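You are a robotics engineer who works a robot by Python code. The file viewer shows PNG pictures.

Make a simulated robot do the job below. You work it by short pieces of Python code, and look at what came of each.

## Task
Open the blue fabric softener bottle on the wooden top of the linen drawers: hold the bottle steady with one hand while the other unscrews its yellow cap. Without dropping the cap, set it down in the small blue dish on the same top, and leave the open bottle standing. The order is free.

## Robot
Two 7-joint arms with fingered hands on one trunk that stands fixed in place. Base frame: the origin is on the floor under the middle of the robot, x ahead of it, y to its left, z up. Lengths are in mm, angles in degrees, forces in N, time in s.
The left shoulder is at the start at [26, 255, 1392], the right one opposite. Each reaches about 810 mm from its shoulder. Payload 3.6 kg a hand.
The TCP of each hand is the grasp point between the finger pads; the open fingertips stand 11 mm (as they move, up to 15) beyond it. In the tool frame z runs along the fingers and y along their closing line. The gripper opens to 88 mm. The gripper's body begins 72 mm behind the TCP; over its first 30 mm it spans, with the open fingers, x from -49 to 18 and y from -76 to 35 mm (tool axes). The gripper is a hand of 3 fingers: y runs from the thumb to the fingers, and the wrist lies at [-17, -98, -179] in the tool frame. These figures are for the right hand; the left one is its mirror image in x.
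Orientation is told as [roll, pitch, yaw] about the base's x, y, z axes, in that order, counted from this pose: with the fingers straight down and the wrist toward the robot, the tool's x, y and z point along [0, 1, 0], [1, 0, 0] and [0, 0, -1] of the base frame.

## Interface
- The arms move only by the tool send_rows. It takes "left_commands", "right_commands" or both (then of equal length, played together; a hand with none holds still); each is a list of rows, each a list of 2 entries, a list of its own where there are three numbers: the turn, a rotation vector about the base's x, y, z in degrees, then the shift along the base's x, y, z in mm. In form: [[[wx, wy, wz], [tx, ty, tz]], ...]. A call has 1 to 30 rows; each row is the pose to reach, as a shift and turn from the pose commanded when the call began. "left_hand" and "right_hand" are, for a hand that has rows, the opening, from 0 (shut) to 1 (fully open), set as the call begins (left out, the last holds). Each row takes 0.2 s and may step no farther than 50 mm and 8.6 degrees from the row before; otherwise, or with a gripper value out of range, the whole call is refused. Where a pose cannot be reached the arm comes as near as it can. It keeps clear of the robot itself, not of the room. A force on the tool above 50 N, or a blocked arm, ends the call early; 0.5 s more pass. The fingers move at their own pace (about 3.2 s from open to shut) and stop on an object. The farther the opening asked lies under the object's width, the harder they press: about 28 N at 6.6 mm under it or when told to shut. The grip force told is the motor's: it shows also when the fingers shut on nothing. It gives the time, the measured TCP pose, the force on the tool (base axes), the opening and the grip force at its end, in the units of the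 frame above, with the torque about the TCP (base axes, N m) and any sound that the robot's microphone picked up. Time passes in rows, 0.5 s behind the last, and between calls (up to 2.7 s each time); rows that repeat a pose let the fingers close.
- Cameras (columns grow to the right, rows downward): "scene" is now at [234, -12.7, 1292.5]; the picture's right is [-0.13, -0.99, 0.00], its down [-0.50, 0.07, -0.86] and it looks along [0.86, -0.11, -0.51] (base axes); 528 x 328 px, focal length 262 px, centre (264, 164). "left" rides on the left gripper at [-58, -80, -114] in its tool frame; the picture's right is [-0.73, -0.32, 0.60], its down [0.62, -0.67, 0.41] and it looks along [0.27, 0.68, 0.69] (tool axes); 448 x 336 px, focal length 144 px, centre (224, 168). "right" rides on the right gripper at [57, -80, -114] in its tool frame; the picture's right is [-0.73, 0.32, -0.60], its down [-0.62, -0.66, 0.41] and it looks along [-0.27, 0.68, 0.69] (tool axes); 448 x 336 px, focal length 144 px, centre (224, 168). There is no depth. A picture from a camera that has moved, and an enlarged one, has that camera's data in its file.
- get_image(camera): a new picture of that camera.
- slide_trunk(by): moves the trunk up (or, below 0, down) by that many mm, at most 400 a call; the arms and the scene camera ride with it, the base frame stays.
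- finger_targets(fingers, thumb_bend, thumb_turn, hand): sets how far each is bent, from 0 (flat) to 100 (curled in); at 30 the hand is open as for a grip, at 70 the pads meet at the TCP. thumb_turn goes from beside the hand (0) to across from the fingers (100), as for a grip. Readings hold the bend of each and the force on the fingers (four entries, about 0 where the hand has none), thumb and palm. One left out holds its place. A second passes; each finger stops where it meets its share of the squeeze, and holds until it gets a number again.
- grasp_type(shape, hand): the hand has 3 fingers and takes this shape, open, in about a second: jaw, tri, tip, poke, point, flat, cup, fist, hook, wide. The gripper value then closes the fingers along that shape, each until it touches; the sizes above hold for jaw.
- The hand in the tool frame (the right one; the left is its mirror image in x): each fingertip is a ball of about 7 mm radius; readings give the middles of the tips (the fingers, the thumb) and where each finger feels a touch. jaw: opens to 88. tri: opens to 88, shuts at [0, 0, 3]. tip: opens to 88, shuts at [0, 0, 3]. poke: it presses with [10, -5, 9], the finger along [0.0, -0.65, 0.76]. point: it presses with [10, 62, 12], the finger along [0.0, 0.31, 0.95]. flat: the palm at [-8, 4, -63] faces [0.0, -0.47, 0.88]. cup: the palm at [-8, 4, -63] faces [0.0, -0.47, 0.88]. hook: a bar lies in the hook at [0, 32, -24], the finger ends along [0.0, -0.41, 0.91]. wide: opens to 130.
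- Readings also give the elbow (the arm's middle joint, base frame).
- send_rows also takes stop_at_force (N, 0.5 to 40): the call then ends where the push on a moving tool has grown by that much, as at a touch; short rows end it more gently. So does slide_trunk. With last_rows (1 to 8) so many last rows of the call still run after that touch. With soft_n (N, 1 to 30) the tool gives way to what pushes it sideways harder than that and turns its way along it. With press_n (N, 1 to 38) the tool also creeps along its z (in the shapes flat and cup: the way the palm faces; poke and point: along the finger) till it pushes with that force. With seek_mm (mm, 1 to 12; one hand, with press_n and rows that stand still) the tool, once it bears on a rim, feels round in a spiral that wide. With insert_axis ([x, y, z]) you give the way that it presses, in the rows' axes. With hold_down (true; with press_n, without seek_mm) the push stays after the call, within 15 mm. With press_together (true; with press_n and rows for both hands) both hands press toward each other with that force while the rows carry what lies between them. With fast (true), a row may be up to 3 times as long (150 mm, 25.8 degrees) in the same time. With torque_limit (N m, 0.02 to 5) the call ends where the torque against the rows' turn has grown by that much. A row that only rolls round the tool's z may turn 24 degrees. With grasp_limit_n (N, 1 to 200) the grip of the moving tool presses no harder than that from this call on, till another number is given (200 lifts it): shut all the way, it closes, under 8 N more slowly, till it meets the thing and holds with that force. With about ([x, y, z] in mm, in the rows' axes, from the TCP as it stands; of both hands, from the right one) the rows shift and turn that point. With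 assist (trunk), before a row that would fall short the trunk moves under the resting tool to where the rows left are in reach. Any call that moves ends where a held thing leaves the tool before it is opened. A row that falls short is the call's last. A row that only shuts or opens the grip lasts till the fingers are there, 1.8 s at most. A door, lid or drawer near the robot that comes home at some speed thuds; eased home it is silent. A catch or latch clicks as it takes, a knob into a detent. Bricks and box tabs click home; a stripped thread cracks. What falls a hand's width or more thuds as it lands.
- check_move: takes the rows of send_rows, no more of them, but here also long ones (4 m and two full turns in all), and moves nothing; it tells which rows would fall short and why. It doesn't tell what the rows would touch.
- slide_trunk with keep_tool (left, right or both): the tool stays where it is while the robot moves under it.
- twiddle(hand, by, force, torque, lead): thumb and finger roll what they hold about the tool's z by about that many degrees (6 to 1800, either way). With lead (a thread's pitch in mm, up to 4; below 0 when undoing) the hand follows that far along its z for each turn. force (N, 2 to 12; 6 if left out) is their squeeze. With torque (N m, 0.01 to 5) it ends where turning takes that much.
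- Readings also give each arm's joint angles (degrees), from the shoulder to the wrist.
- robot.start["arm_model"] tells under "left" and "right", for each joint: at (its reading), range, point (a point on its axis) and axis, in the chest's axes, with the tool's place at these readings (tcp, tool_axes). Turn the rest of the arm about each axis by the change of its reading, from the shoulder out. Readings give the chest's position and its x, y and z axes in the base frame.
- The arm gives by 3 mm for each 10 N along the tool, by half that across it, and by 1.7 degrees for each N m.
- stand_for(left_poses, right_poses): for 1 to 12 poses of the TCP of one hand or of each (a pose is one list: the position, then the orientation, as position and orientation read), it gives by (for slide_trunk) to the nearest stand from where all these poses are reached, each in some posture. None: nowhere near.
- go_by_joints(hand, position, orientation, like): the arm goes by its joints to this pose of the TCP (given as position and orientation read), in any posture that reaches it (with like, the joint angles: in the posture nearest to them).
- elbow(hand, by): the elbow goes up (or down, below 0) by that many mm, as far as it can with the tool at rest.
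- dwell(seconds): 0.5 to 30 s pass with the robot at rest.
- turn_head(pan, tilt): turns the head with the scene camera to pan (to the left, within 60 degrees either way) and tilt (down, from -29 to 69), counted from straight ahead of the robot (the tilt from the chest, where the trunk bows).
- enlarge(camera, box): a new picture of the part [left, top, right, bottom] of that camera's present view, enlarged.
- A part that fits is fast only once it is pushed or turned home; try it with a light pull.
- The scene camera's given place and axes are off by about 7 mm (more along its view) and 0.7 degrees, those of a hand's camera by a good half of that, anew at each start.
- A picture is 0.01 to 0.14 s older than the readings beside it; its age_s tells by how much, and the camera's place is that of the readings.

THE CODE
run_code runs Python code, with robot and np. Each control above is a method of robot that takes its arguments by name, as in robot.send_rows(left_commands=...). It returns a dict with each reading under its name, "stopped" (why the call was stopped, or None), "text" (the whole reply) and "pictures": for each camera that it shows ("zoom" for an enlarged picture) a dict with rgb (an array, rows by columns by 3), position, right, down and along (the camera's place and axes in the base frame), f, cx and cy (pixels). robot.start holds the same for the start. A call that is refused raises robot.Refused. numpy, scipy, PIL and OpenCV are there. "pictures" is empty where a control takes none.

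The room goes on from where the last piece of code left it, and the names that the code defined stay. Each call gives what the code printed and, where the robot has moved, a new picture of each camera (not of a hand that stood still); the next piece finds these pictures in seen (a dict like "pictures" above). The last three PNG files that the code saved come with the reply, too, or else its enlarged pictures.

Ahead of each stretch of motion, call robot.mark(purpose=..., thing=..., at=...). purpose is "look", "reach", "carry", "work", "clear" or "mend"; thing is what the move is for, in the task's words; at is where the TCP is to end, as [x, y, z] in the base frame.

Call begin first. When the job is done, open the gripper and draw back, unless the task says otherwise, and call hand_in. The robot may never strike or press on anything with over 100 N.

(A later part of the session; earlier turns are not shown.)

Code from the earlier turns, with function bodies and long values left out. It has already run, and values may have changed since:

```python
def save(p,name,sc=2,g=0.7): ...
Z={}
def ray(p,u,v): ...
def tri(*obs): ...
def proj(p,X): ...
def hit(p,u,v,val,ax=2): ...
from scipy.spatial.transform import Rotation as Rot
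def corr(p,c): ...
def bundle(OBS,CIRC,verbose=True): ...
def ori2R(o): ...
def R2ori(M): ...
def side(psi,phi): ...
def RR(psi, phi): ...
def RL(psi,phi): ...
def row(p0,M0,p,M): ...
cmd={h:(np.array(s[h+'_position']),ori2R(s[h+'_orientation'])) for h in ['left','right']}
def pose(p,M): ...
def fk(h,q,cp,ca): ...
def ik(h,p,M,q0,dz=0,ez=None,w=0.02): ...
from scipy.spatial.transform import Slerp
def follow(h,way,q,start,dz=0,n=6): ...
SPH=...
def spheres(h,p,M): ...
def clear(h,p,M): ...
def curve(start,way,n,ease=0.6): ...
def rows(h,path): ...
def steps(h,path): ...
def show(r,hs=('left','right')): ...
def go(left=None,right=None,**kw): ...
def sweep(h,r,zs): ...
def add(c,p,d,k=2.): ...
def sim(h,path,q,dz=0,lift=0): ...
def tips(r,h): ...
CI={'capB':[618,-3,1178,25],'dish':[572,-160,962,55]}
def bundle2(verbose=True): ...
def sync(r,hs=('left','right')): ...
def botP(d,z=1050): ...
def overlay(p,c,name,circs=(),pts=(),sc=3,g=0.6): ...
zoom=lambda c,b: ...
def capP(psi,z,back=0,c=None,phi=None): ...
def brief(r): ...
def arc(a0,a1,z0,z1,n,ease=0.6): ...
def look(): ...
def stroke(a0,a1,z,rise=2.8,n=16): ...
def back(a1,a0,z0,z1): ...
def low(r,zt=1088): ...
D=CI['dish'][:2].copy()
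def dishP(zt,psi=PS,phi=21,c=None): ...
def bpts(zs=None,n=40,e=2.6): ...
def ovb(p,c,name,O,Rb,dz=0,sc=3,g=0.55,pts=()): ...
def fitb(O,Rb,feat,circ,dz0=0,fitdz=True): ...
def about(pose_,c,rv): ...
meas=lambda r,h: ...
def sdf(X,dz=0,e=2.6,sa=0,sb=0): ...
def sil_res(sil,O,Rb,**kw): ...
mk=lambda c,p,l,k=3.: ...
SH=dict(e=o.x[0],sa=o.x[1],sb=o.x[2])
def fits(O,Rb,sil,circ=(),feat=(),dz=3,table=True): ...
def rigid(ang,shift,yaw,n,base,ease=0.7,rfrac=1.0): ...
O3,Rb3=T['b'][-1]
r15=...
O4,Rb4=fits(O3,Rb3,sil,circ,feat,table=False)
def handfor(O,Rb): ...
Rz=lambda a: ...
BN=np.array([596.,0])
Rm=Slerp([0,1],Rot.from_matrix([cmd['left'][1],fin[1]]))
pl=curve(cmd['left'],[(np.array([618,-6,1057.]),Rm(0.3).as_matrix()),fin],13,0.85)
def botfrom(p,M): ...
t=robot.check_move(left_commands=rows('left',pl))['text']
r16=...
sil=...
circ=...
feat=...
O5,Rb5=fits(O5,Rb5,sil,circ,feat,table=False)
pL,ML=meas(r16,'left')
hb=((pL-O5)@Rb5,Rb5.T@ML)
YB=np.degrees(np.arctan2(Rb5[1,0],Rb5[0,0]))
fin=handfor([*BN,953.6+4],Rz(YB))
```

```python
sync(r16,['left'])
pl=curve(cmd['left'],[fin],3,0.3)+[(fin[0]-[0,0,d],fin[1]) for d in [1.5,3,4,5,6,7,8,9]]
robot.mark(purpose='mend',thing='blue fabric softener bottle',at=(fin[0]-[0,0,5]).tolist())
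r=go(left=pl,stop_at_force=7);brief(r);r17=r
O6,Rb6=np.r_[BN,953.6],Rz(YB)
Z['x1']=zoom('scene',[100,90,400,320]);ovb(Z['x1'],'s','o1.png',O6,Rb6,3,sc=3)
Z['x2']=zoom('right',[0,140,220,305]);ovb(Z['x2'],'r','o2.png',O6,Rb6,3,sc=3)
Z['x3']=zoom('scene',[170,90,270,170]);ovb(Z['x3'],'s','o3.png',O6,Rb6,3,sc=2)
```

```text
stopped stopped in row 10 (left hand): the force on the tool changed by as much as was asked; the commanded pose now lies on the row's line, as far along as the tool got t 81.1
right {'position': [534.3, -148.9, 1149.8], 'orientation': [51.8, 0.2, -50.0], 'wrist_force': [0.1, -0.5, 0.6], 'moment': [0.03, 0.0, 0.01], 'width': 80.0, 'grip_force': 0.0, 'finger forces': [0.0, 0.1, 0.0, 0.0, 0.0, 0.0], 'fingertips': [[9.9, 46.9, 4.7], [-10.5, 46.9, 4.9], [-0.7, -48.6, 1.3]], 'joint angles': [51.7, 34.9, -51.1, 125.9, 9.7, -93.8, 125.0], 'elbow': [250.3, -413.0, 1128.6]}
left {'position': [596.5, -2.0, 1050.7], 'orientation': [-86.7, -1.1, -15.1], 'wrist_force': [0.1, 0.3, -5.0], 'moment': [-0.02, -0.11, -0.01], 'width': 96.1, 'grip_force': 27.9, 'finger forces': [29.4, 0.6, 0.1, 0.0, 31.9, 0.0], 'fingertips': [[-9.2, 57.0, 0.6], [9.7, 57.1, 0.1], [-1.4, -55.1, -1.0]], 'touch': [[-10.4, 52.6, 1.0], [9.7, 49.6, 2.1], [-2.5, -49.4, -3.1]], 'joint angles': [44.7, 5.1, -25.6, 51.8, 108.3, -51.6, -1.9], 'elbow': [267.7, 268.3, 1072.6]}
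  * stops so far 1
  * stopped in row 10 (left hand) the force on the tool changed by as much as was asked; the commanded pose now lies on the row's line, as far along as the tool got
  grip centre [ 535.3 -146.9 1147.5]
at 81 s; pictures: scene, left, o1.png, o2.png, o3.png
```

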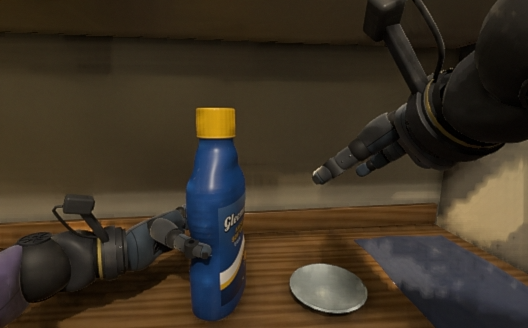

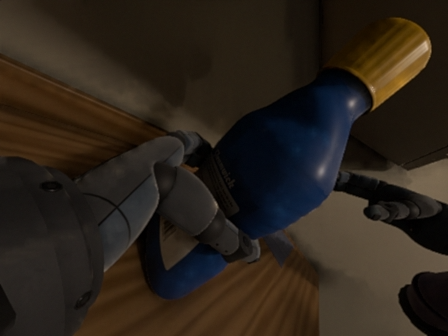

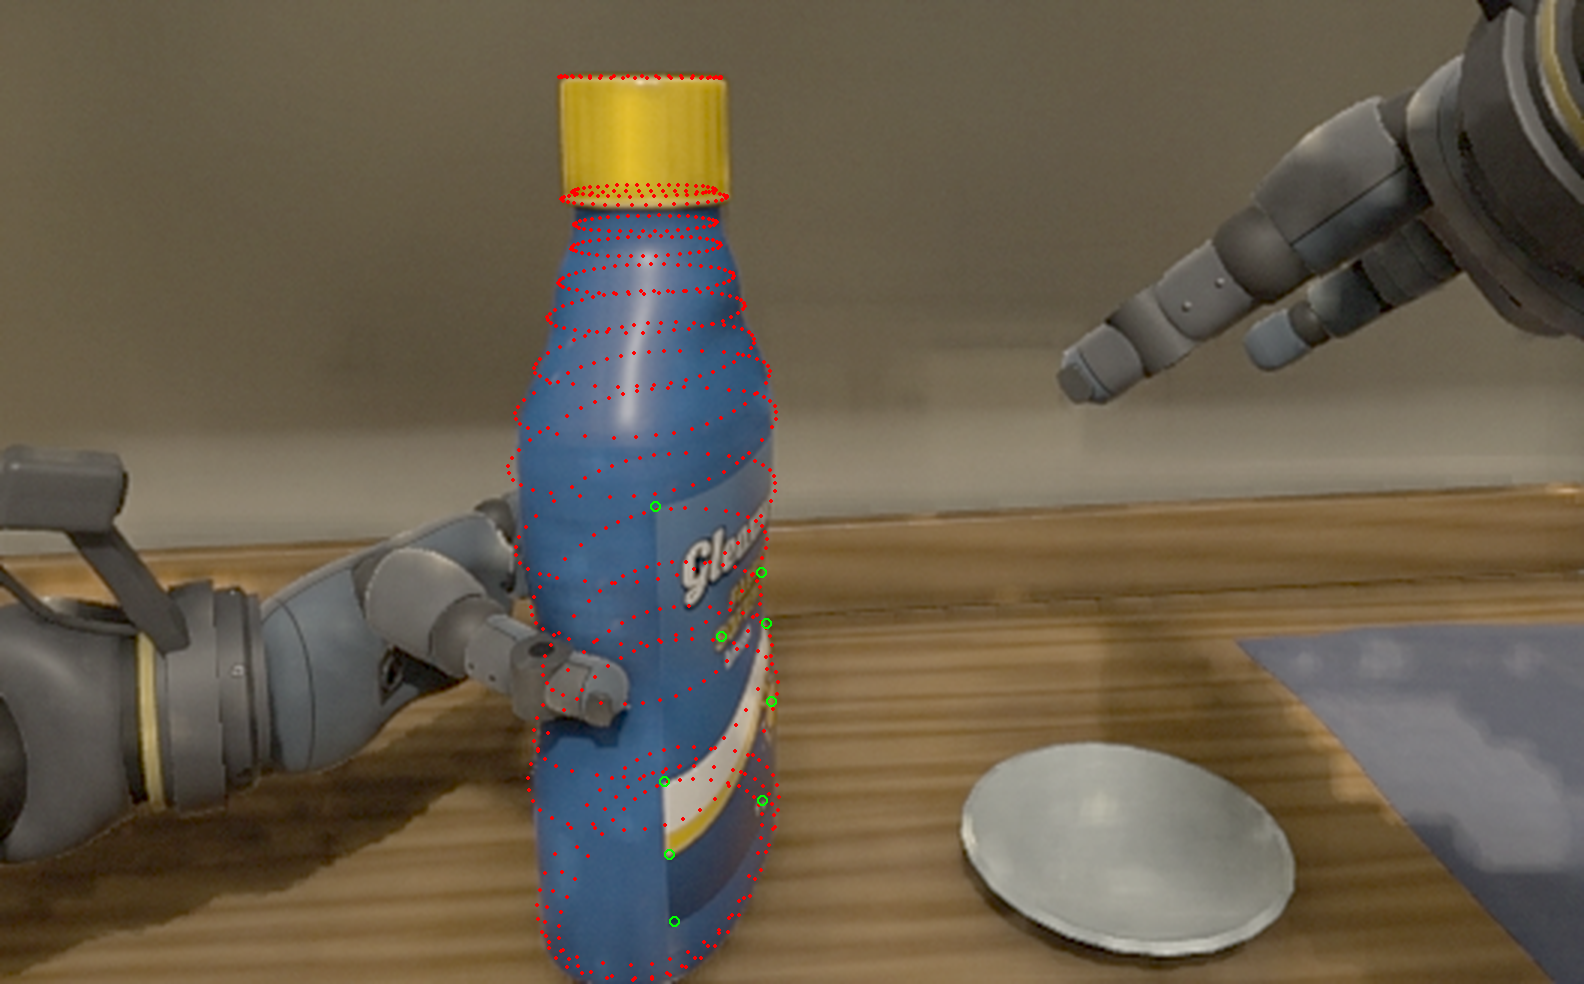

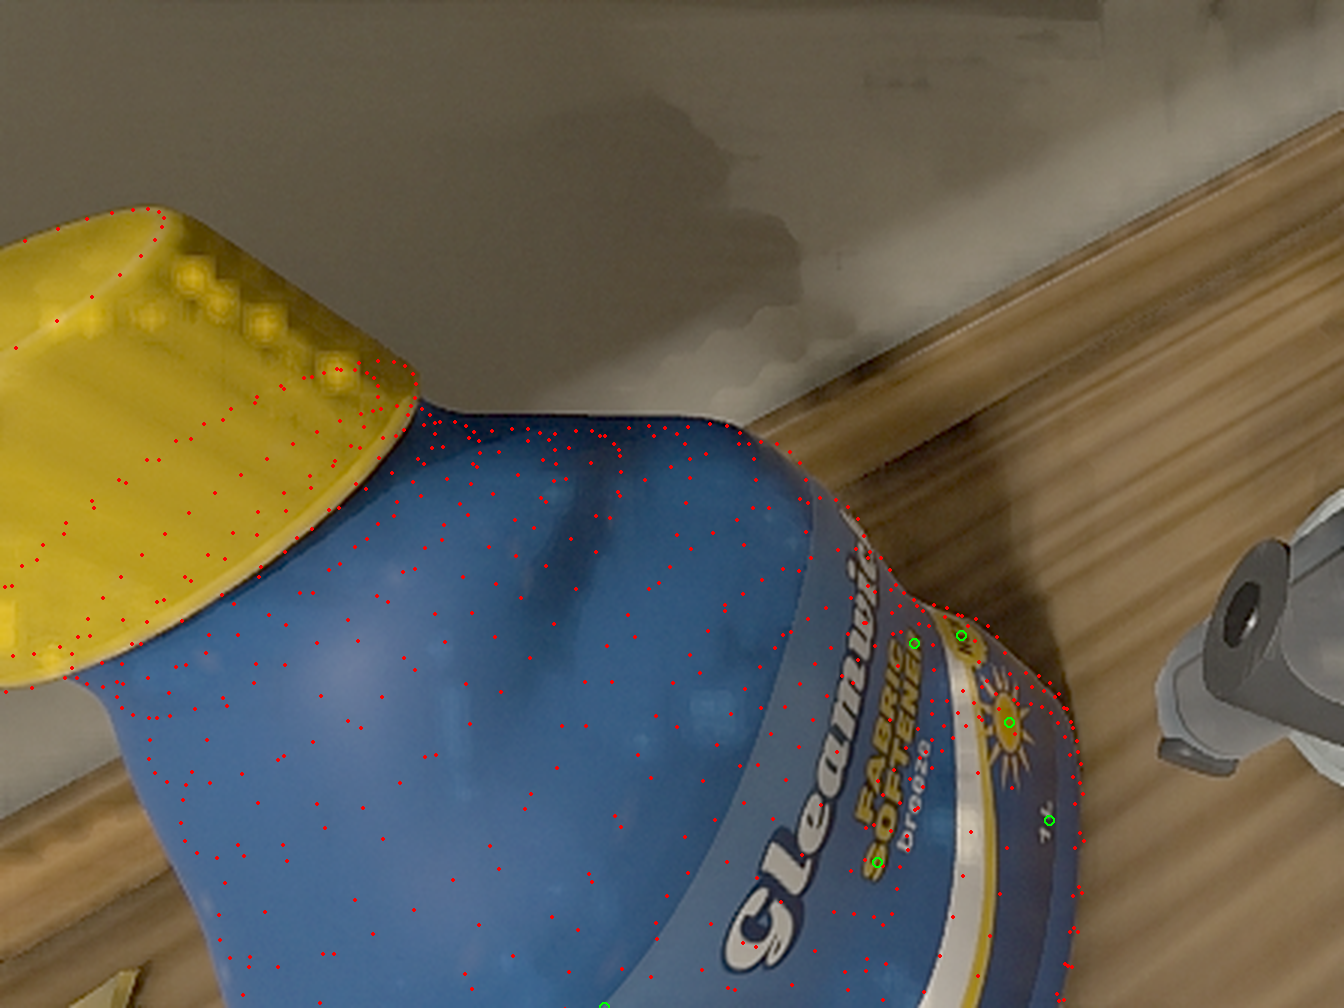

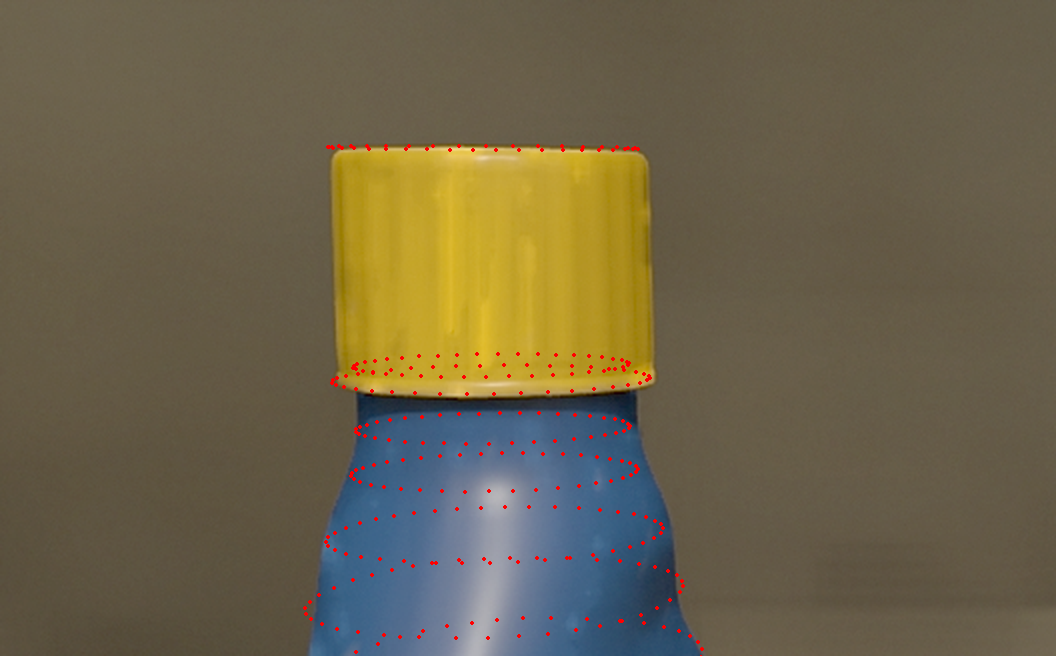

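```python
sync(r17)
B=np.array([596.,-0.8]);GZ=1203.
CAP=[(*B,1182.6,24.8),(*B,1218.4,23.7)]
pr=curve(cmd['right'],[(np.array([540,-85,1190.]),RR(40,25)),capP(28,GZ,42),capP(10,GZ)],13,0.8)
pl=curve(cmd['left'],[(cmd['left'][0]-[0,0,1.5],cmd['left'][1])],13,0)
print(steps('right',pr));print(np.array([M.T@(np.r_[B,GZ]-p) for p,M in pr]).T)
SP2=SPH.copy();d=[round(float((sdf((spheres('right',*x)[0]-O6)@Rb6,3,**SH)-SPH[:,3]).min()),1) for x in pr];print(d)
print(sim('right',pr,np.array(r17['right_joint angles']),0,3)[0][::2])
cl,rl_=spheres('left',*cmd['left']);c,r_=spheres('right',*pr[-1]);print((np.linalg.norm(c[:,None]-cl,axis=2)-r_[:,None]-rl_).min())
t=robot.check_move(right_commands=rows('right',pr+[capP(a,GZ) for a in [40,75,100,118]]))['text'];print(t)
if t.startswith('every') and min(d)>9:
    robot.mark(purpose='reach',thing='yellow cap',at=pr[-1][0].tolist())
    r=go(left=pl,right=pr);brief(r);r18=r;print(pr[-1][0])
    overlay(zoom('right',[120,120,320,290]),'r','o1.png',CAP,tips(r,'right'),sc=2)
```

```text
(np.float64(26.884573667018497), np.float64(5.505216569317006))
[[122.  108.   89.2  68.3  48.7  30.3  16.7  10.9   7.7   5.    2.7   1.
   -0. ]
 [-69.5 -61.3 -50.  -37.7 -26.  -13.6  -2.9   0.3   1.    1.4   1.2   0.6
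    0. ]
 [ 81.9  85.7  88.5  87.3  80.3  66.   50.   38.5  28.3  18.9  11.1   5.2
    2. ]]
[102.1, 97.9, 88.5, 76.3, 62.9, 48.0, 37.9, 29.7, 23.8, 20.0, 18.6, 18.7, 17.9]
[[ 255.3 -412.  1128.2  125.8  -93.4    0.    65.8  118.4]
 [ 266.  -398.7 1130.5  125.7  -92.4    0.    61.9  111.6]
 [ 281.2 -368.2 1128.3  123.2  -92.3    0.    62.8  117.9]
 [ 304.2 -301.7 1131.1  113.2  -99.2    0.    58.   151.1]
 [ 315.6 -253.  1143.8  101.3 -105.8    0.    44.9  179.9]
 [ 321.7 -220.4 1160.4   90.5 -109.6    0.    32.6  189.3]
 [ 324.9 -206.7 1172.4   84.5 -111.     0.    30.5  193.5]]
110.55621908670335
every row is in reach
right fingertips at the last pose, as now bent (base frame): [[634.0, 25.0, 1212.0], [637.0, 20.0, 1193.0], [552.0, -24.0, 1203.0]]
stopped None t 84.2
right {'position': [592.9, -1.3, 1202.8], 'orientation': [73.1, 0.0, -80.1], 'wrist_force': [-0.6, 0.6, -1.0], 'moment': [-0.03, -0.01, -0.04], 'width': 80.1, 'grip_force': 0.0, 'finger forces': [0.1, 0.0, 0.0, 0.0, 0.1, 0.1], 'fingertips': [[9.9, 46.9, 4.7], [-10.5, 46.9, 4.9], [-0.7, -48.6, 1.3]], 'joint angles': [64.9, -5.4, -66.2, 84.4, -25.0, -109.5, 152.4], 'elbow': [315.2, -200.7, 1156.1]}
left {'position': [596.2, -1.6, 1050.7], 'orientation': [-86.8, -0.8, -15.1], 'wrist_force': [1.7, -1.3, 0.7], 'moment': [-0.04, -0.2, 0.01], 'width': 95.7, 'grip_force': 27.9, 'finger forces': [29.6, 1.1, 0.1, 0.0, 30.3, 0.0], 'fingertips': [[-9.2, 57.0, 0.6], [9.7, 57.1, 0.1], [0.0, -55.4, -0.9]], 'touch': [[-10.4, 52.9, 0.9], [9.2, 49.7, 2.2], [0.1, -48.8, -2.8]], 'joint angles': [44.7, 5.1, -25.6, 51.8, 108.3, -51.6, -1.8], 'elbow': [266.3, 270.7, 1076.7]}
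  * stops so far 1
  grip centre [ 595.5    0.  1201.4]
[ 594.1   -1.1 1203.6]
at 84 s; pictures: scene, right, o1.png
```

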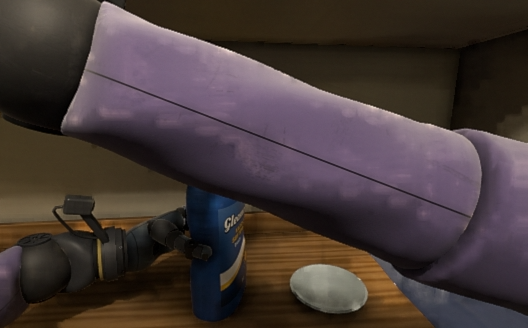

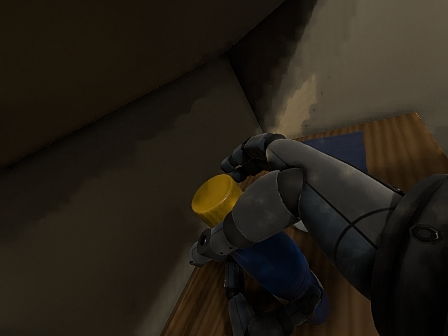

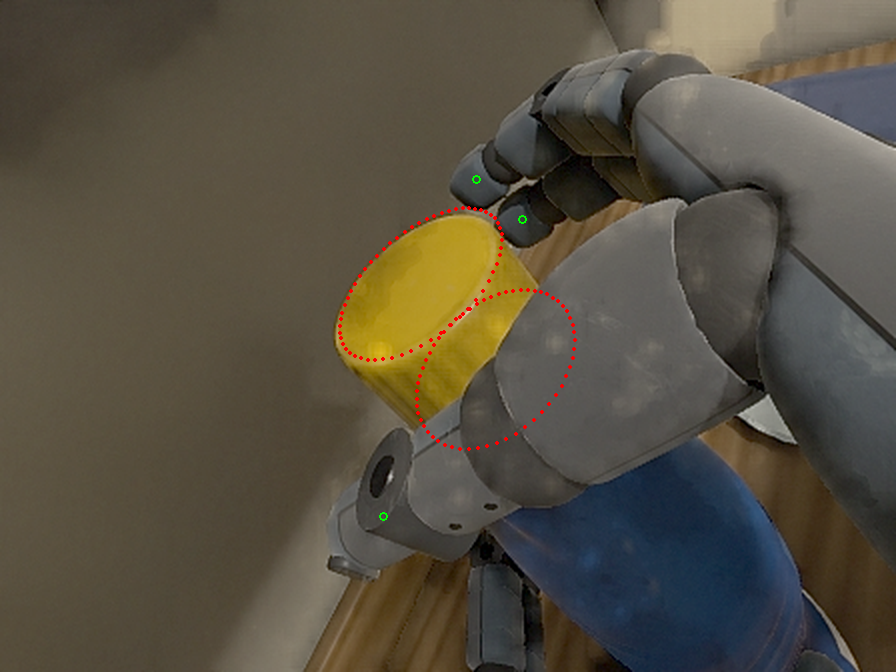

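```python
r=low(r18);sync(r,['right'])
pa=[capP(10,GZ)]*8+arc(10,70,GZ,GZ+2.8,10,0.5)
robot.mark(purpose='work',thing='yellow cap',at=pa[-1][0].tolist())
r=go(right=pa,right_hand=0,torque_limit=1.5);brief(r);r19=r;print(pa[-1][0]);look()
```

```text
elbow None [592.7, -1.2, 1202.6] [265.8, -150.3, 1101.2] [49.5, -15.5, -47.2, 84.4, -49.1, -97.7, 136.2]
stopped None t 89.6
right {'position': [595.2, -3.2, 1207.2], 'orientation': [72.7, 0.2, -20.0], 'wrist_force': [0.8, 0.6, -4.3], 'moment': [0.0, 0.05, -0.07], 'width': 37.8, 'grip_force': 28.2, 'finger forces': [15.3, 12.8, 0.0, 0.0, 27.1, 0.1], 'fingertips': [[9.9, 28.8, 3.8], [-9.5, 28.8, 4.4], [0.3, -28.5, 3.2]], 'touch': [[8.9, 24.9, 2.0], [-9.3, 25.1, 4.1], [0.9, -23.7, 2.4]], 'joint angles': [54.5, 20.6, -47.2, 102.7, 20.9, -50.7, 110.6], 'elbow': [286.5, -343.2, 1120.8]}
left {'position': [595.4, 0.1, 1050.7], 'orientation': [-86.8, -0.8, -15.1], 'wrist_force': [0.0, 0.8, 1.9], 'moment': [-0.03, -0.21, 0.03], 'width': 95.7, 'grip_force': 27.6, 'finger forces': [29.4, 1.2, 0.0, 0.1, 32.6, 0.0], 'fingertips': [[-9.2, 56.1, 1.4], [10.2, 55.8, 1.7], [0.0, -55.4, -0.9]], 'touch': [[-10.1, 51.7, 1.8], [10.4, 50.4, 2.2], [-2.0, -44.9, -18.0]], 'joint angles': [44.6, 5.2, -25.6, 52.1, 108.2, -51.5, -1.5], 'elbow': [268.7, 268.5, 1071.7]}
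  * stops so far 1
  grip centre [ 596.6    0.1 1206.4]
[ 595.3   -2.6 1206.4]
at 90 s; pictures: scene, right, o1.png, o2.png
```

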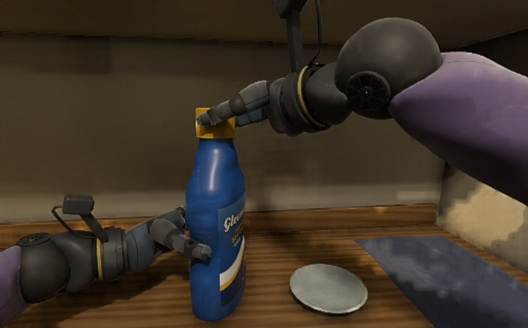

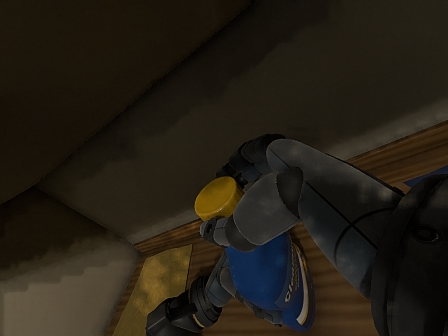

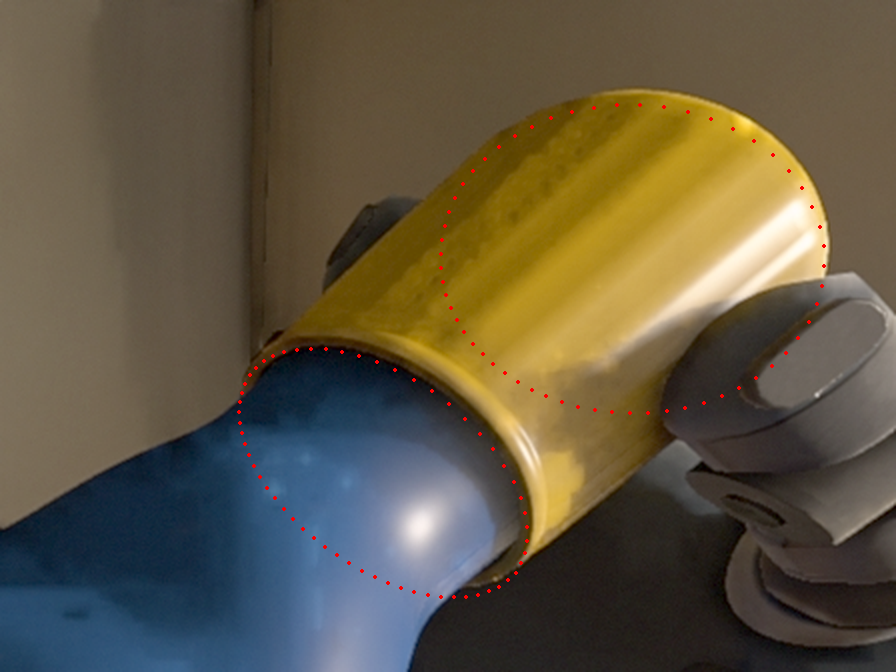

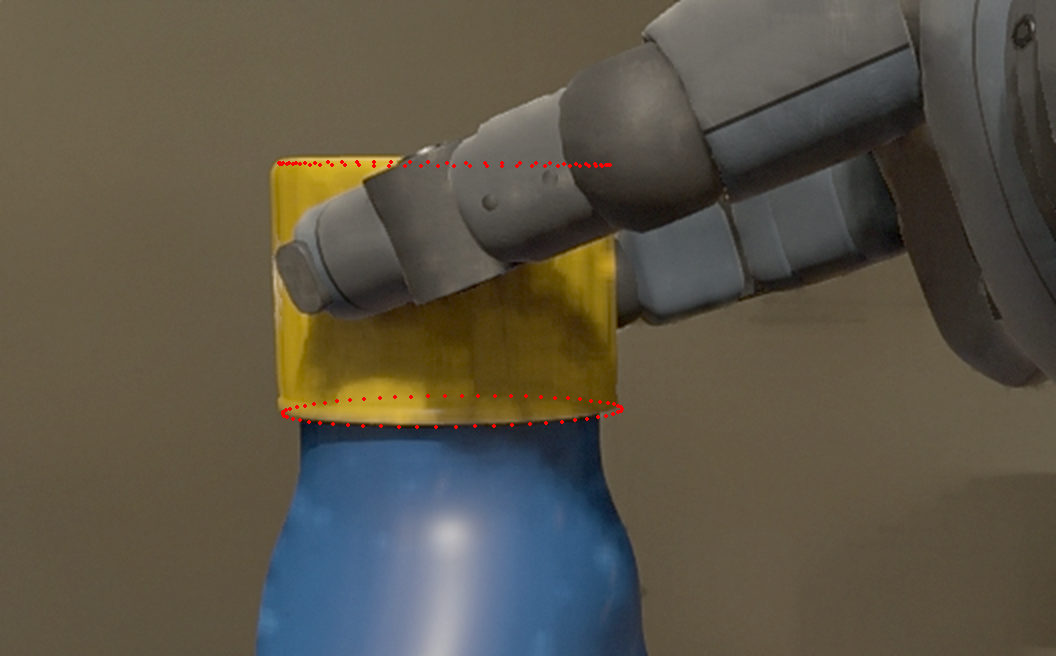

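```python
pa=arc(70,122,GZ+2.8,GZ+3.4,9,0.5)
print(robot.check_move(right_commands=rows('right',pa))['text'][:60])
robot.mark(purpose='work',thing='yellow cap',at=pa[-1][0].tolist())
r=go(right=pa,torque_limit=1.5);brief(r);r20=r;print(pa[-1][0]);look()
```

```text
every row is in reach
right fingertips at the last pose, as 
stopped None t 91.9
right {'position': [598.5, -3.8, 1209.0], 'orientation': [73.2, 0.0, 31.9], 'wrist_force': [0.4, -0.8, 0.3], 'moment': [-0.03, 0.0, 0.01], 'width': 36.9, 'grip_force': 27.9, 'finger forces': [15.3, 12.2, 0.1, 0.0, 27.1, 0.1], 'fingertips': [[9.9, 28.8, 3.8], [-9.5, 28.8, 4.4], [0.8, -29.0, 2.8]], 'touch': [[9.0, 24.6, 1.9], [-9.1, 24.0, 4.1], [0.1, -24.2, 2.1]], 'joint angles': [72.8, 12.9, -47.9, 50.0, 117.9, -63.9, 11.5], 'elbow': [337.2, -303.1, 1200.2]}
left {'position': [595.4, 0.2, 1050.7], 'orientation': [-86.9, -0.8, -15.0], 'wrist_force': [0.3, 1.4, 1.4], 'moment': [-0.04, -0.18, 0.0], 'width': 95.6, 'grip_force': 27.8, 'finger forces': [29.7, 1.4, 0.1, 0.0, 32.7, 0.0], 'fingertips': [[-9.2, 56.1, 1.4], [10.2, 55.8, 1.7], [0.0, -55.4, -0.9]], 'touch': [[-9.2, 51.8, 1.2], [10.3, 50.1, 1.5], [-1.7, -44.5, -18.5]], 'joint angles': [44.5, 5.4, -25.8, 52.5, 108.1, -51.4, -1.1], 'elbow': [267.1, 270.3, 1071.7]}
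  * stops so far 1
  grip centre [ 596.6   -0.9 1208.5]
[ 597.    -2.4 1207. ]
at 92 s; pictures: scene, right, o1.png, o2.png
```

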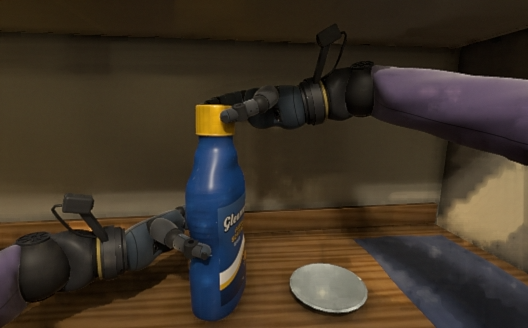

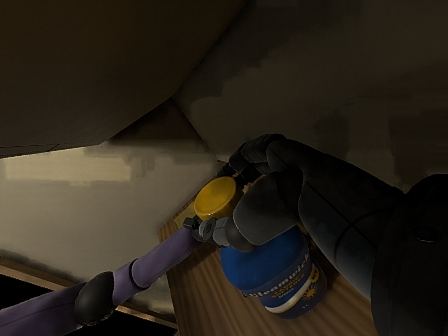

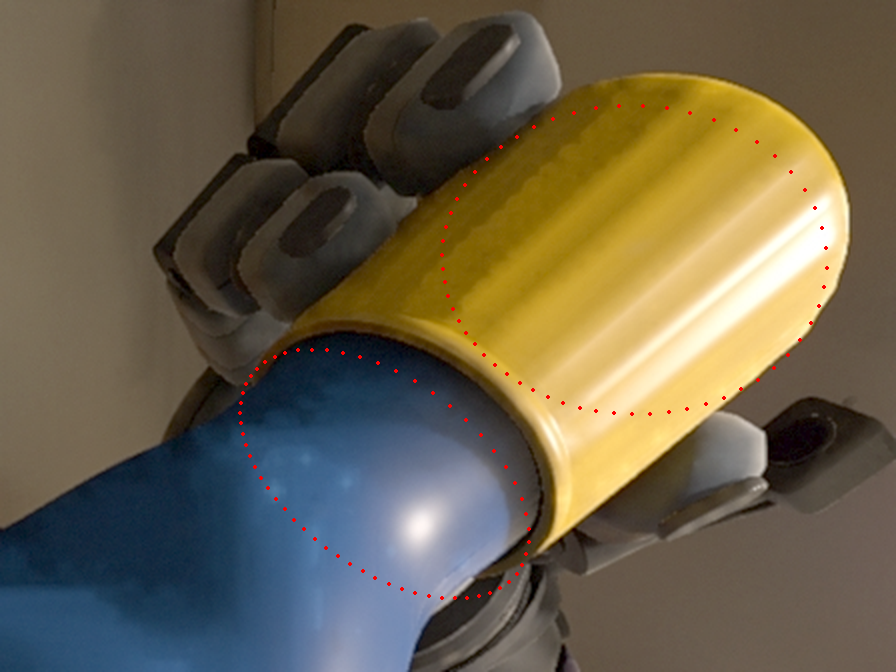

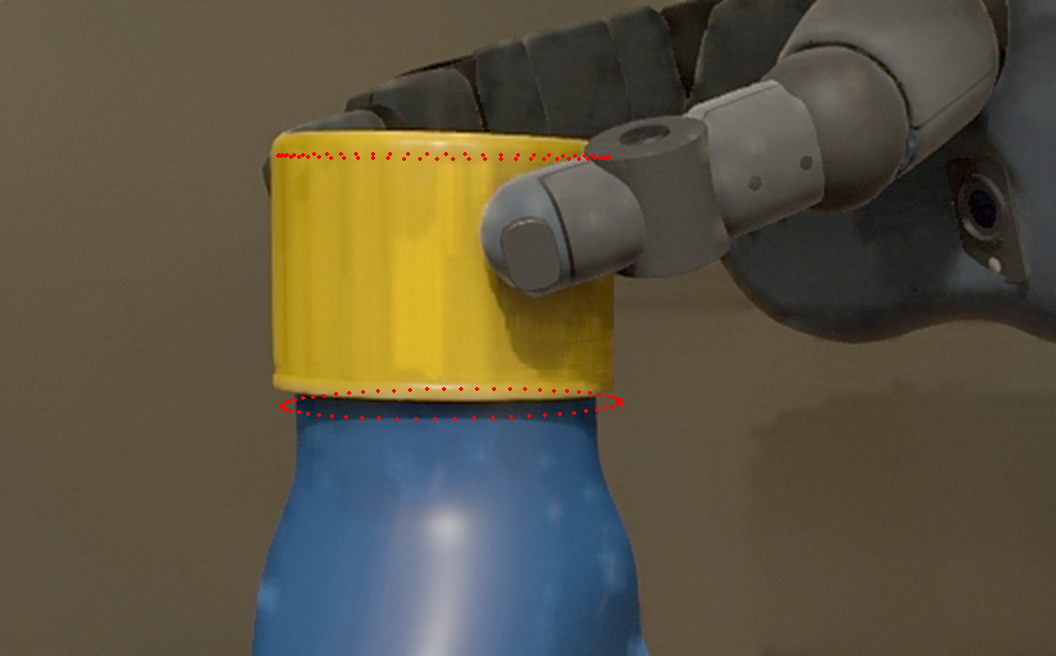

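```python
sync(r20,['right']);p0,M0=cmd['right']
ref=zoom('scene',[140,60,300,200])
def lifted(L_,t_,dx=0,dy=0):
    c=p0+3*M0[:,2]-[0,0,20]
    p,M=about((p0,M0),c,t_*M0[:,1]);return p+[dx,dy,L_],M
pa=[lifted(3,0),lifted(8,0),lifted(13,0),lifted(18,0),lifted(23,0.5),lifted(28,2.3),lifted(33,4.5),lifted(38,6.7),lifted(41,8.3,-1,-1.5),lifted(41,8.5,-3.5,-5.5),lifted(41,8.5,-6,-9.5)]
HT=np.array([57,-80,-114])-33*np.array([-.27,.68,.69])
print([round(float((p+M@HT)[2]+5.5),1) for p,M in pa],np.degrees(np.arcsin(-pa[-1][1][2,2])))
t=robot.check_move(right_commands=rows('right',pa))['text'];print(t)
if t.startswith('every') and max((p+M@HT)[2]+5.5 for p,M in pa)<1344:
    robot.mark(purpose='carry',thing='yellow cap',at=pa[-1][0].tolist())
    r=go(right=pa,stop_at_force=4);brief(r);r21=r
    NK=[(*B,1186,21.5)]
    overlay(ref,'s','o1.png',NK,sc=2);overlay(zoom('scene',[140,60,300,200]),'s','o2.png',NK,sc=2)
```

```text
[1320.1, 1325.1, 1330.1, 1335.1, 1339.1, 1340.4, 1340.7, 1340.9, 1340.3, 1339.8, 1339.8] 8.300000000000002
every row is in reach
right fingertips at the last pose, as now bent (base frame): [[614.0, 5.0, 1258.0], [616.0, 3.0, 1238.0], [567.0, -28.0, 1249.0]]
stopped None t 94.6
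right {'position': [594.2, -15.2, 1248.2], 'orientation': [81.6, 0.0, 31.9], 'wrist_force': [0.1, -0.1, 0.0], 'moment': [0.0, -0.01, 0.0], 'width': 36.9, 'grip_force': 28.0, 'finger forces': [15.0, 12.0, 0.0, 0.1, 27.4, 0.0], 'fingertips': [[9.9, 28.8, 3.8], [-9.5, 28.8, 4.4], [0.8, -29.0, 2.8]], 'touch': [[8.6, 24.9, 1.7], [-10.2, 23.8, 3.7], [-0.4, -24.3, 1.8]], 'joint angles': [72.1, 13.9, -43.3, 52.1, 121.6, -65.0, 16.2], 'elbow': [330.6, -310.5, 1198.4]}
left {'position': [595.4, 0.2, 1050.7], 'orientation': [-86.9, -0.8, -15.1], 'wrist_force': [0.5, -0.9, 1.1], 'moment': [-0.01, -0.17, 0.04], 'width': 95.6, 'grip_force': 27.6, 'finger forces': [29.4, 1.3, 0.0, 0.1, 32.5, 0.1], 'fingertips': [[-9.2, 56.1, 1.4], [10.2, 55.8, 1.7], [0.0, -55.4, -0.9]], 'touch': [[-10.3, 52.0, 1.7], [9.5, 50.1, 2.7], [-2.4, -45.1, -18.1]], 'joint angles': [44.6, 5.3, -25.7, 52.4, 108.1, -51.4, -1.1], 'elbow': [267.1, 270.3, 1071.7]}
  * stops so far 1
  grip centre [ 592.3  -12.3 1248.2]
at 95 s; pictures: scene, right, o1.png, o2.png
```

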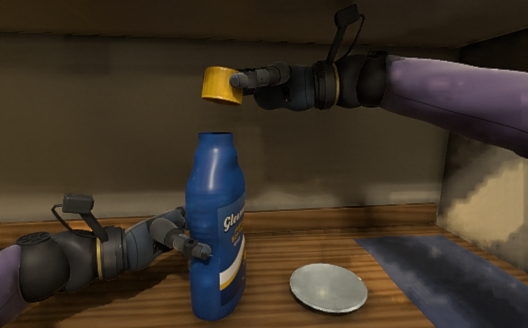

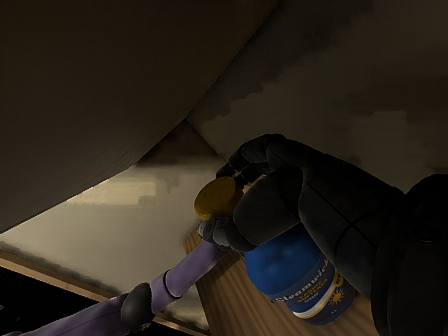

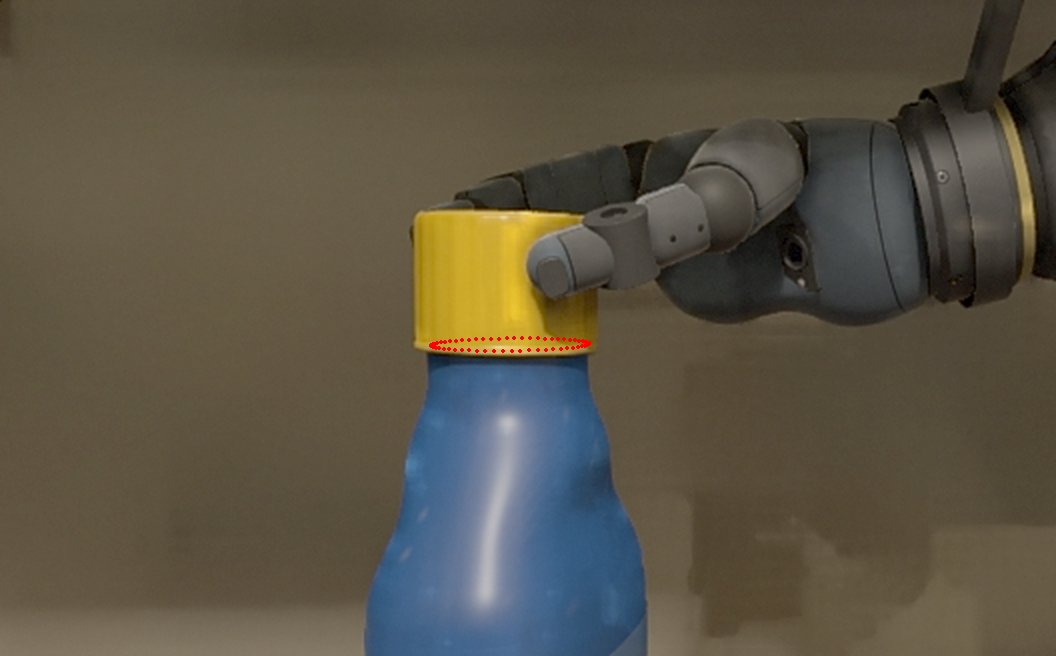

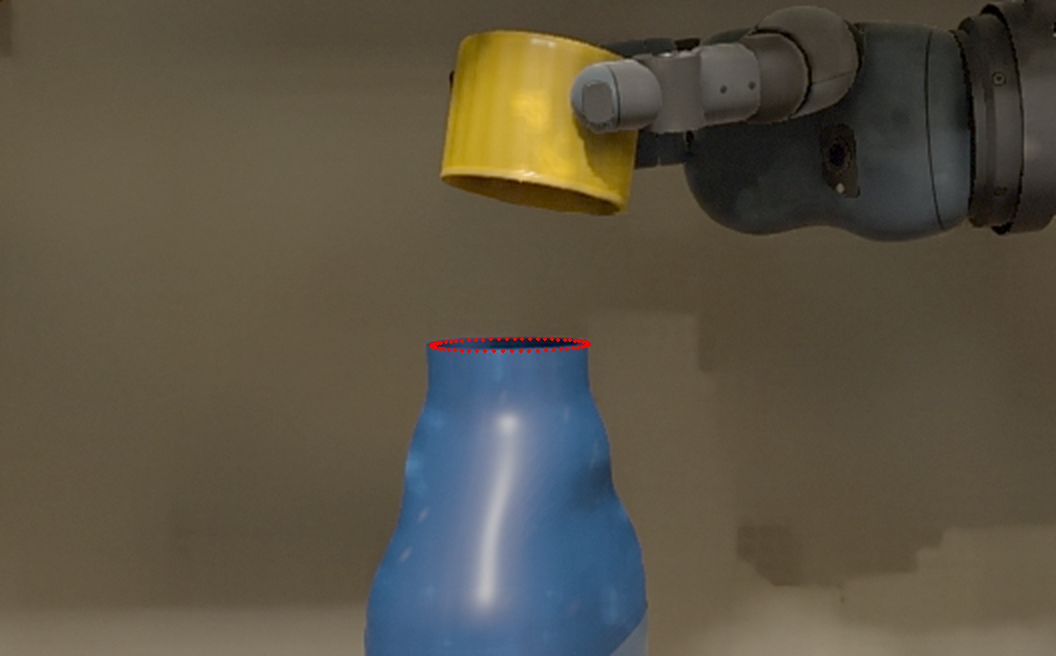

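```python
sync(r21,['right'])
pa=curve(cmd['right'],[(np.array([558,-46,1248.]),cmd['right'][1])],8,0.3)
robot.mark(purpose='carry',thing='yellow cap',at=pa[-1][0].tolist())
r=go(right=pa,stop_at_force=3);brief(r);r22=r
overlay(zoom('scene',[140,50,340,200]),'s','o2.png',NK,sc=2)
sync(r,['right'])
for PS,w1,w2 in [(37,(1222,72,[556,-72]),(1130,45,[566,-125]))]:
    pa=curve(cmd['right'],[dishP(w1[0],w1[1],14,w1[2]),dishP(w2[0],w2[1],18.5,w2[2]),dishP(1000,PS)],20,ease=0.7)
    print(PS,steps('right',pa),max((p+M@HT)[2]+5.5 for p,M in pa))
    for lift in [0,2,4]: print(sim('right',pa,np.array(r['right_joint angles']),0,lift)[0][1::2,:5])
    print([(round(float(np.linalg.norm(p[:2]-B))),round(p[2])) for p,M in pa])
    print(robot.check_move(right_commands=rows('right',pa+[dishP(975,PS)]))['text'])
```

```text
stopped None t 97.0
right {'position': [557.0, -46.6, 1247.7], 'orientation': [81.6, 0.0, 31.9], 'wrist_force': [0.4, 0.0, 0.1], 'moment': [-0.01, 0.01, 0.01], 'width': 36.9, 'grip_force': 27.6, 'finger forces': [15.1, 12.0, 0.0, 0.1, 27.3, 0.0], 'fingertips': [[9.9, 28.8, 3.8], [-9.5, 28.8, 4.4], [0.8, -29.0, 2.8]], 'touch': [[8.8, 24.2, 2.1], [-9.1, 24.1, 4.2], [-0.7, -24.0, 2.2]], 'joint angles': [66.2, 23.6, -43.4, 69.3, 122.5, -61.4, 22.3], 'elbow': [311.8, -361.8, 1177.8]}
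left {'position': [595.4, 0.2, 1050.7], 'orientation': [-86.9, -0.8, -15.2], 'wrist_force': [-0.9, 0.7, 1.4], 'moment': [-0.02, -0.16, 0.03], 'width': 95.6, 'grip_force': 28.1, 'finger forces': [29.4, 1.1, 0.0, 0.1, 32.6, 0.0], 'fingertips': [[-9.2, 56.1, 1.4], [10.2, 55.8, 1.7], [0.0, -55.4, -0.9]], 'touch': [[-9.9, 51.5, 2.6], [10.5, 49.7, 1.8], [-1.6, -45.4, -18.4]], 'joint angles': [44.6, 5.2, -25.6, 52.0, 108.3, -51.6, -1.5], 'elbow': [266.2, 267.2, 1073.6]}
  * stops so far 1
  grip centre [ 555.1  -43.7 1247.7]
37 (np.float64(31.636772545659362), np.float64(8.00539164621593)) 1339.9833097739
[[ 300.4 -377.3 1170.7   76.3  -54.4]
 [ 286.4 -401.9 1168.7   86.3  -43.2]
 [ 271.  -429.7 1175.5   97.3  -30.7]
 [ 254.3 -428.6 1145.   107.9  -35.3]
 [ 240.6 -405.5 1104.6  116.9  -50.3]
 [ 216.7 -386.  1068.4  120.5  -60.8]
 [ 189.3 -372.9 1042.1  118.4  -62.9]
 [ 166.9 -368.2 1027.6  113.6  -58.9]
 [ 150.9 -363.3 1018.3  108.1  -53.8]
 [ 142.7 -356.6 1012.4  103.9  -50.9]]
[[ 300.7 -380.6 1174.9   76.3  -53.4]
 [ 287.1 -408.3 1178.5   86.3  -40.8]
 [ 272.6 -439.5 1196.1   97.3  -25.8]
 [ 256.5 -439.9 1163.5  107.9  -31.5]
 [ 244.9 -421.9 1124.6  116.9  -47.9]
 [ 226.2 -408.4 1092.1  120.5  -60.2]
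 [ 205.5 -400.5 1068.8  118.4  -64.4]
 [ 188.9 -399.6 1056.6  113.6  -62. ]
 [ 178.3 -398.2 1049.2  108.1  -58.5]
 [ 175.1 -395.2 1045.6  103.9  -56.9]]
[[ 301.  -383.8 1179.    76.3  -52.4]
 [ 287.7 -413.9 1188.1   86.3  -38.6]
 [ 274.2 -447.  1218.    97.3  -20.8]
 [ 258.4 -448.1 1180.3  107.9  -28.2]
 [ 248.7 -434.7 1144.   116.9  -45.7]
 [ 234.8 -425.5 1116.1  120.5  -59.6]
 [ 220.2 -420.3 1096.2  118.4  -65.6]
 [ 209.1 -420.5 1086.5  113.6  -64.6]
 [ 203.5 -419.6 1081.2  108.1  -62.2]
 [ 204.7 -416.9 1080.   103.9  -61.7]]
[(60, 1248), (61, 1247), (62, 1247), (63, 1246), (65, 1244), (68, 1241), (71, 1237), (75, 1232), (80, 1227), (86, 1220), (96, 1203), (109, 1178), (122, 1150), (132, 1124), (139, 1098), (145, 1073), (149, 1049), (153, 1028), (155, 1012), (156, 1000)]
every row is in reach
right fingertips at the last pose, as now bent (base frame): [[595.0, -173.0, 984.0], [589.0, -177.0, 965.0], [557.0, -129.0, 976.0]]
at 97 s; pictures: scene, right, o2.png
```

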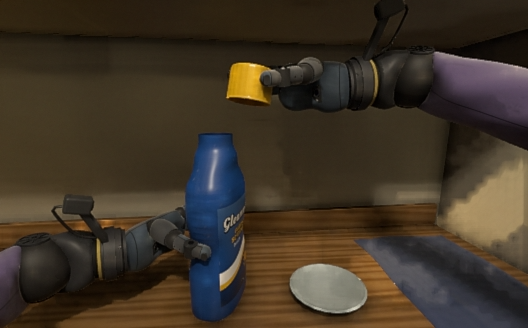

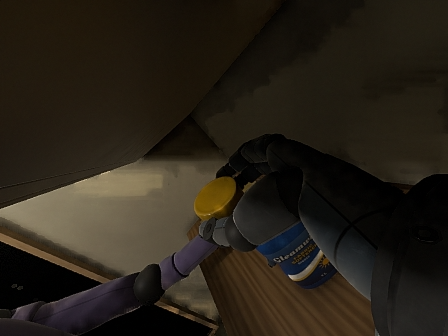

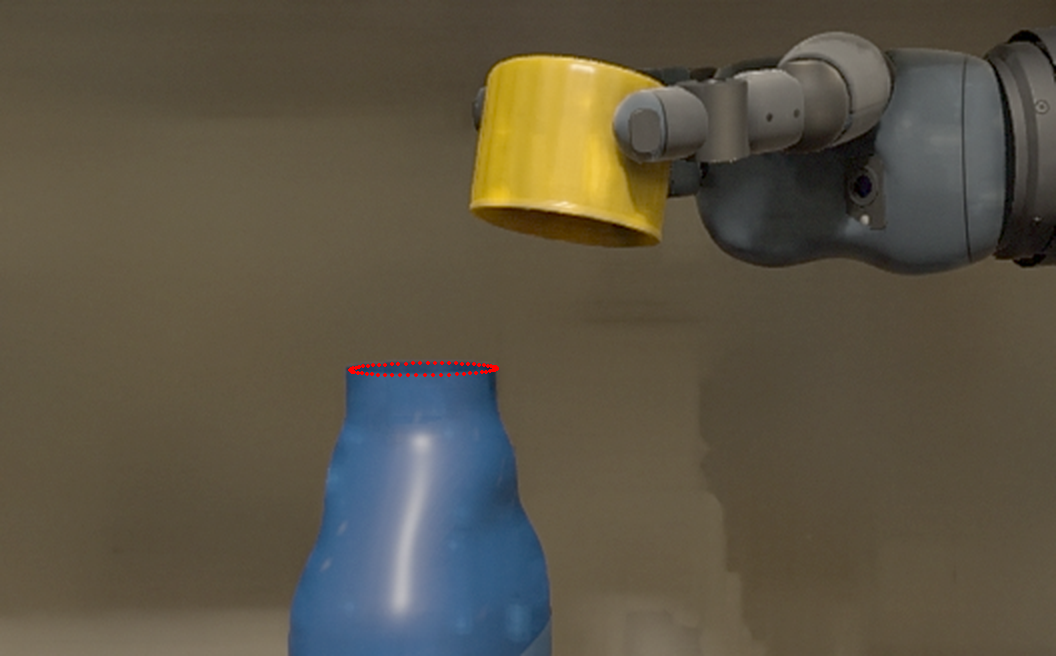

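```python
pa=curve(cmd['right'],[dishP(1234,72,13,[560,-58]),dishP(1135,45,18.5,[567,-122]),dishP(1000,PS)],21,ease=0.7)
print(steps('right',pa),max((p+M@HT)[2]+5.5 for p,M in pa))
e=[sim('right',pa,np.array(r22['right_joint angles']),0,l)[0][:,1].min() for l in [0,2,4]];print(e)
print([(round(float(np.linalg.norm(p[:2]-B))),round(p[2])) for p,M in pa])
t=robot.check_move(right_commands=rows('right',pa))['text'];print(t)
if t.startswith('every') and min(e)>-446 and max((p+M@HT)[2]+5.5 for p,M in pa)<1342:
    robot.mark(purpose='carry',thing='yellow cap',at=pa[-1][0].tolist())
    r=go(right=pa);brief(r);r23=r;print(pa[-1][0])
    overlay(zoom('scene',[265,215,420,325]),'s','o1.png',[CI['dish'],(*D,958,25),(*D,976,25)],sc=2)
    overlay(zoom('right',[140,140,320,300]),'r','o2.png',[CI['dish'],(*D,1012,24)],sc=2)
```

```text
(np.float64(34.97336790567852), np.float64(7.6892792380482184)) 1339.9655702621324
[np.float64(-428.9490665041287), np.float64(-439.9882050281376), np.float64(-448.0176815360166)]
[(60, 1248), (60, 1248), (60, 1247), (61, 1247), (61, 1246), (62, 1245), (63, 1243), (65, 1241), (67, 1238), (70, 1234), (77, 1224), (92, 1201), (109, 1172), (124, 1143), (132, 1118), (140, 1092), (146, 1068), (150, 1046), (153, 1026), (155, 1011), (156, 1000)]
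every row is in reach
right fingertips at the last pose, as now bent (base frame): [[595.0, -173.0, 1009.0], [589.0, -177.0, 990.0], [557.0, -129.0, 1001.0]]
at 97 s; pictures: scene
```

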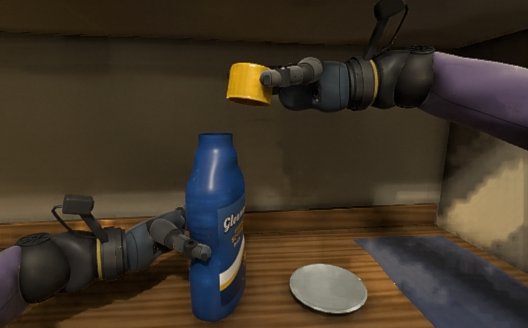

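```python
robot.mark(purpose='carry',thing='yellow cap',at=pa[-1][0].tolist())
r=go(right=pa);brief(r);r23=r;print(pa[-1][0])
overlay(zoom('scene',[265,215,420,325]),'s','o1.png',[CI['dish'],(*D,958,25),(*D,976,25)],sc=2)
overlay(zoom('right',[140,140,320,300]),'r','o2.png',[CI['dish'],(*D,1012,24)],sc=2)
```

```text
stopped None t 101.7
right {'position': [572.1, -154.5, 999.8], 'orientation': [69.1, 0.1, -52.7], 'wrist_force': [-0.2, -0.6, 0.0], 'moment': [-0.02, -0.03, 0.0], 'width': 36.9, 'grip_force': 28.4, 'finger forces': [15.1, 11.7, 0.0, 0.0, 27.0, 0.0], 'fingertips': [[9.9, 28.8, 3.8], [-9.5, 28.8, 4.4], [0.8, -29.0, 2.8]], 'touch': [[8.7, 24.7, 1.6], [-9.2, 23.7, 3.5], [0.6, -24.3, 1.7]], 'joint angles': [24.5, 27.9, -45.6, 104.0, -27.4, -54.5, 143.3], 'elbow': [164.7, -380.3, 1032.4]}
left {'position': [595.4, 0.2, 1050.8], 'orientation': [-86.9, -0.7, -15.1], 'wrist_force': [0.6, -0.1, 1.1], 'moment': [-0.03, -0.17, -0.01], 'width': 95.6, 'grip_force': 28.3, 'finger forces': [29.5, 1.1, 0.0, 0.1, 32.2, 0.0], 'fingertips': [[-9.2, 56.1, 1.4], [10.2, 55.8, 1.7], [0.0, -55.4, -0.9]], 'touch': [[-10.2, 51.4, 2.1], [9.7, 50.2, 1.8], [-2.0, -44.9, -17.5]], 'joint angles': [44.7, 5.1, -25.6, 51.6, 108.3, -51.6, -1.7], 'elbow': [265.7, 271.7, 1073.6]}
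  * stops so far 1
  grip centre [ 574.7 -152.4  999. ]
[ 572.2 -155.4 1000. ]
at 102 s; pictures: scene, right, o1.png, o2.png
```

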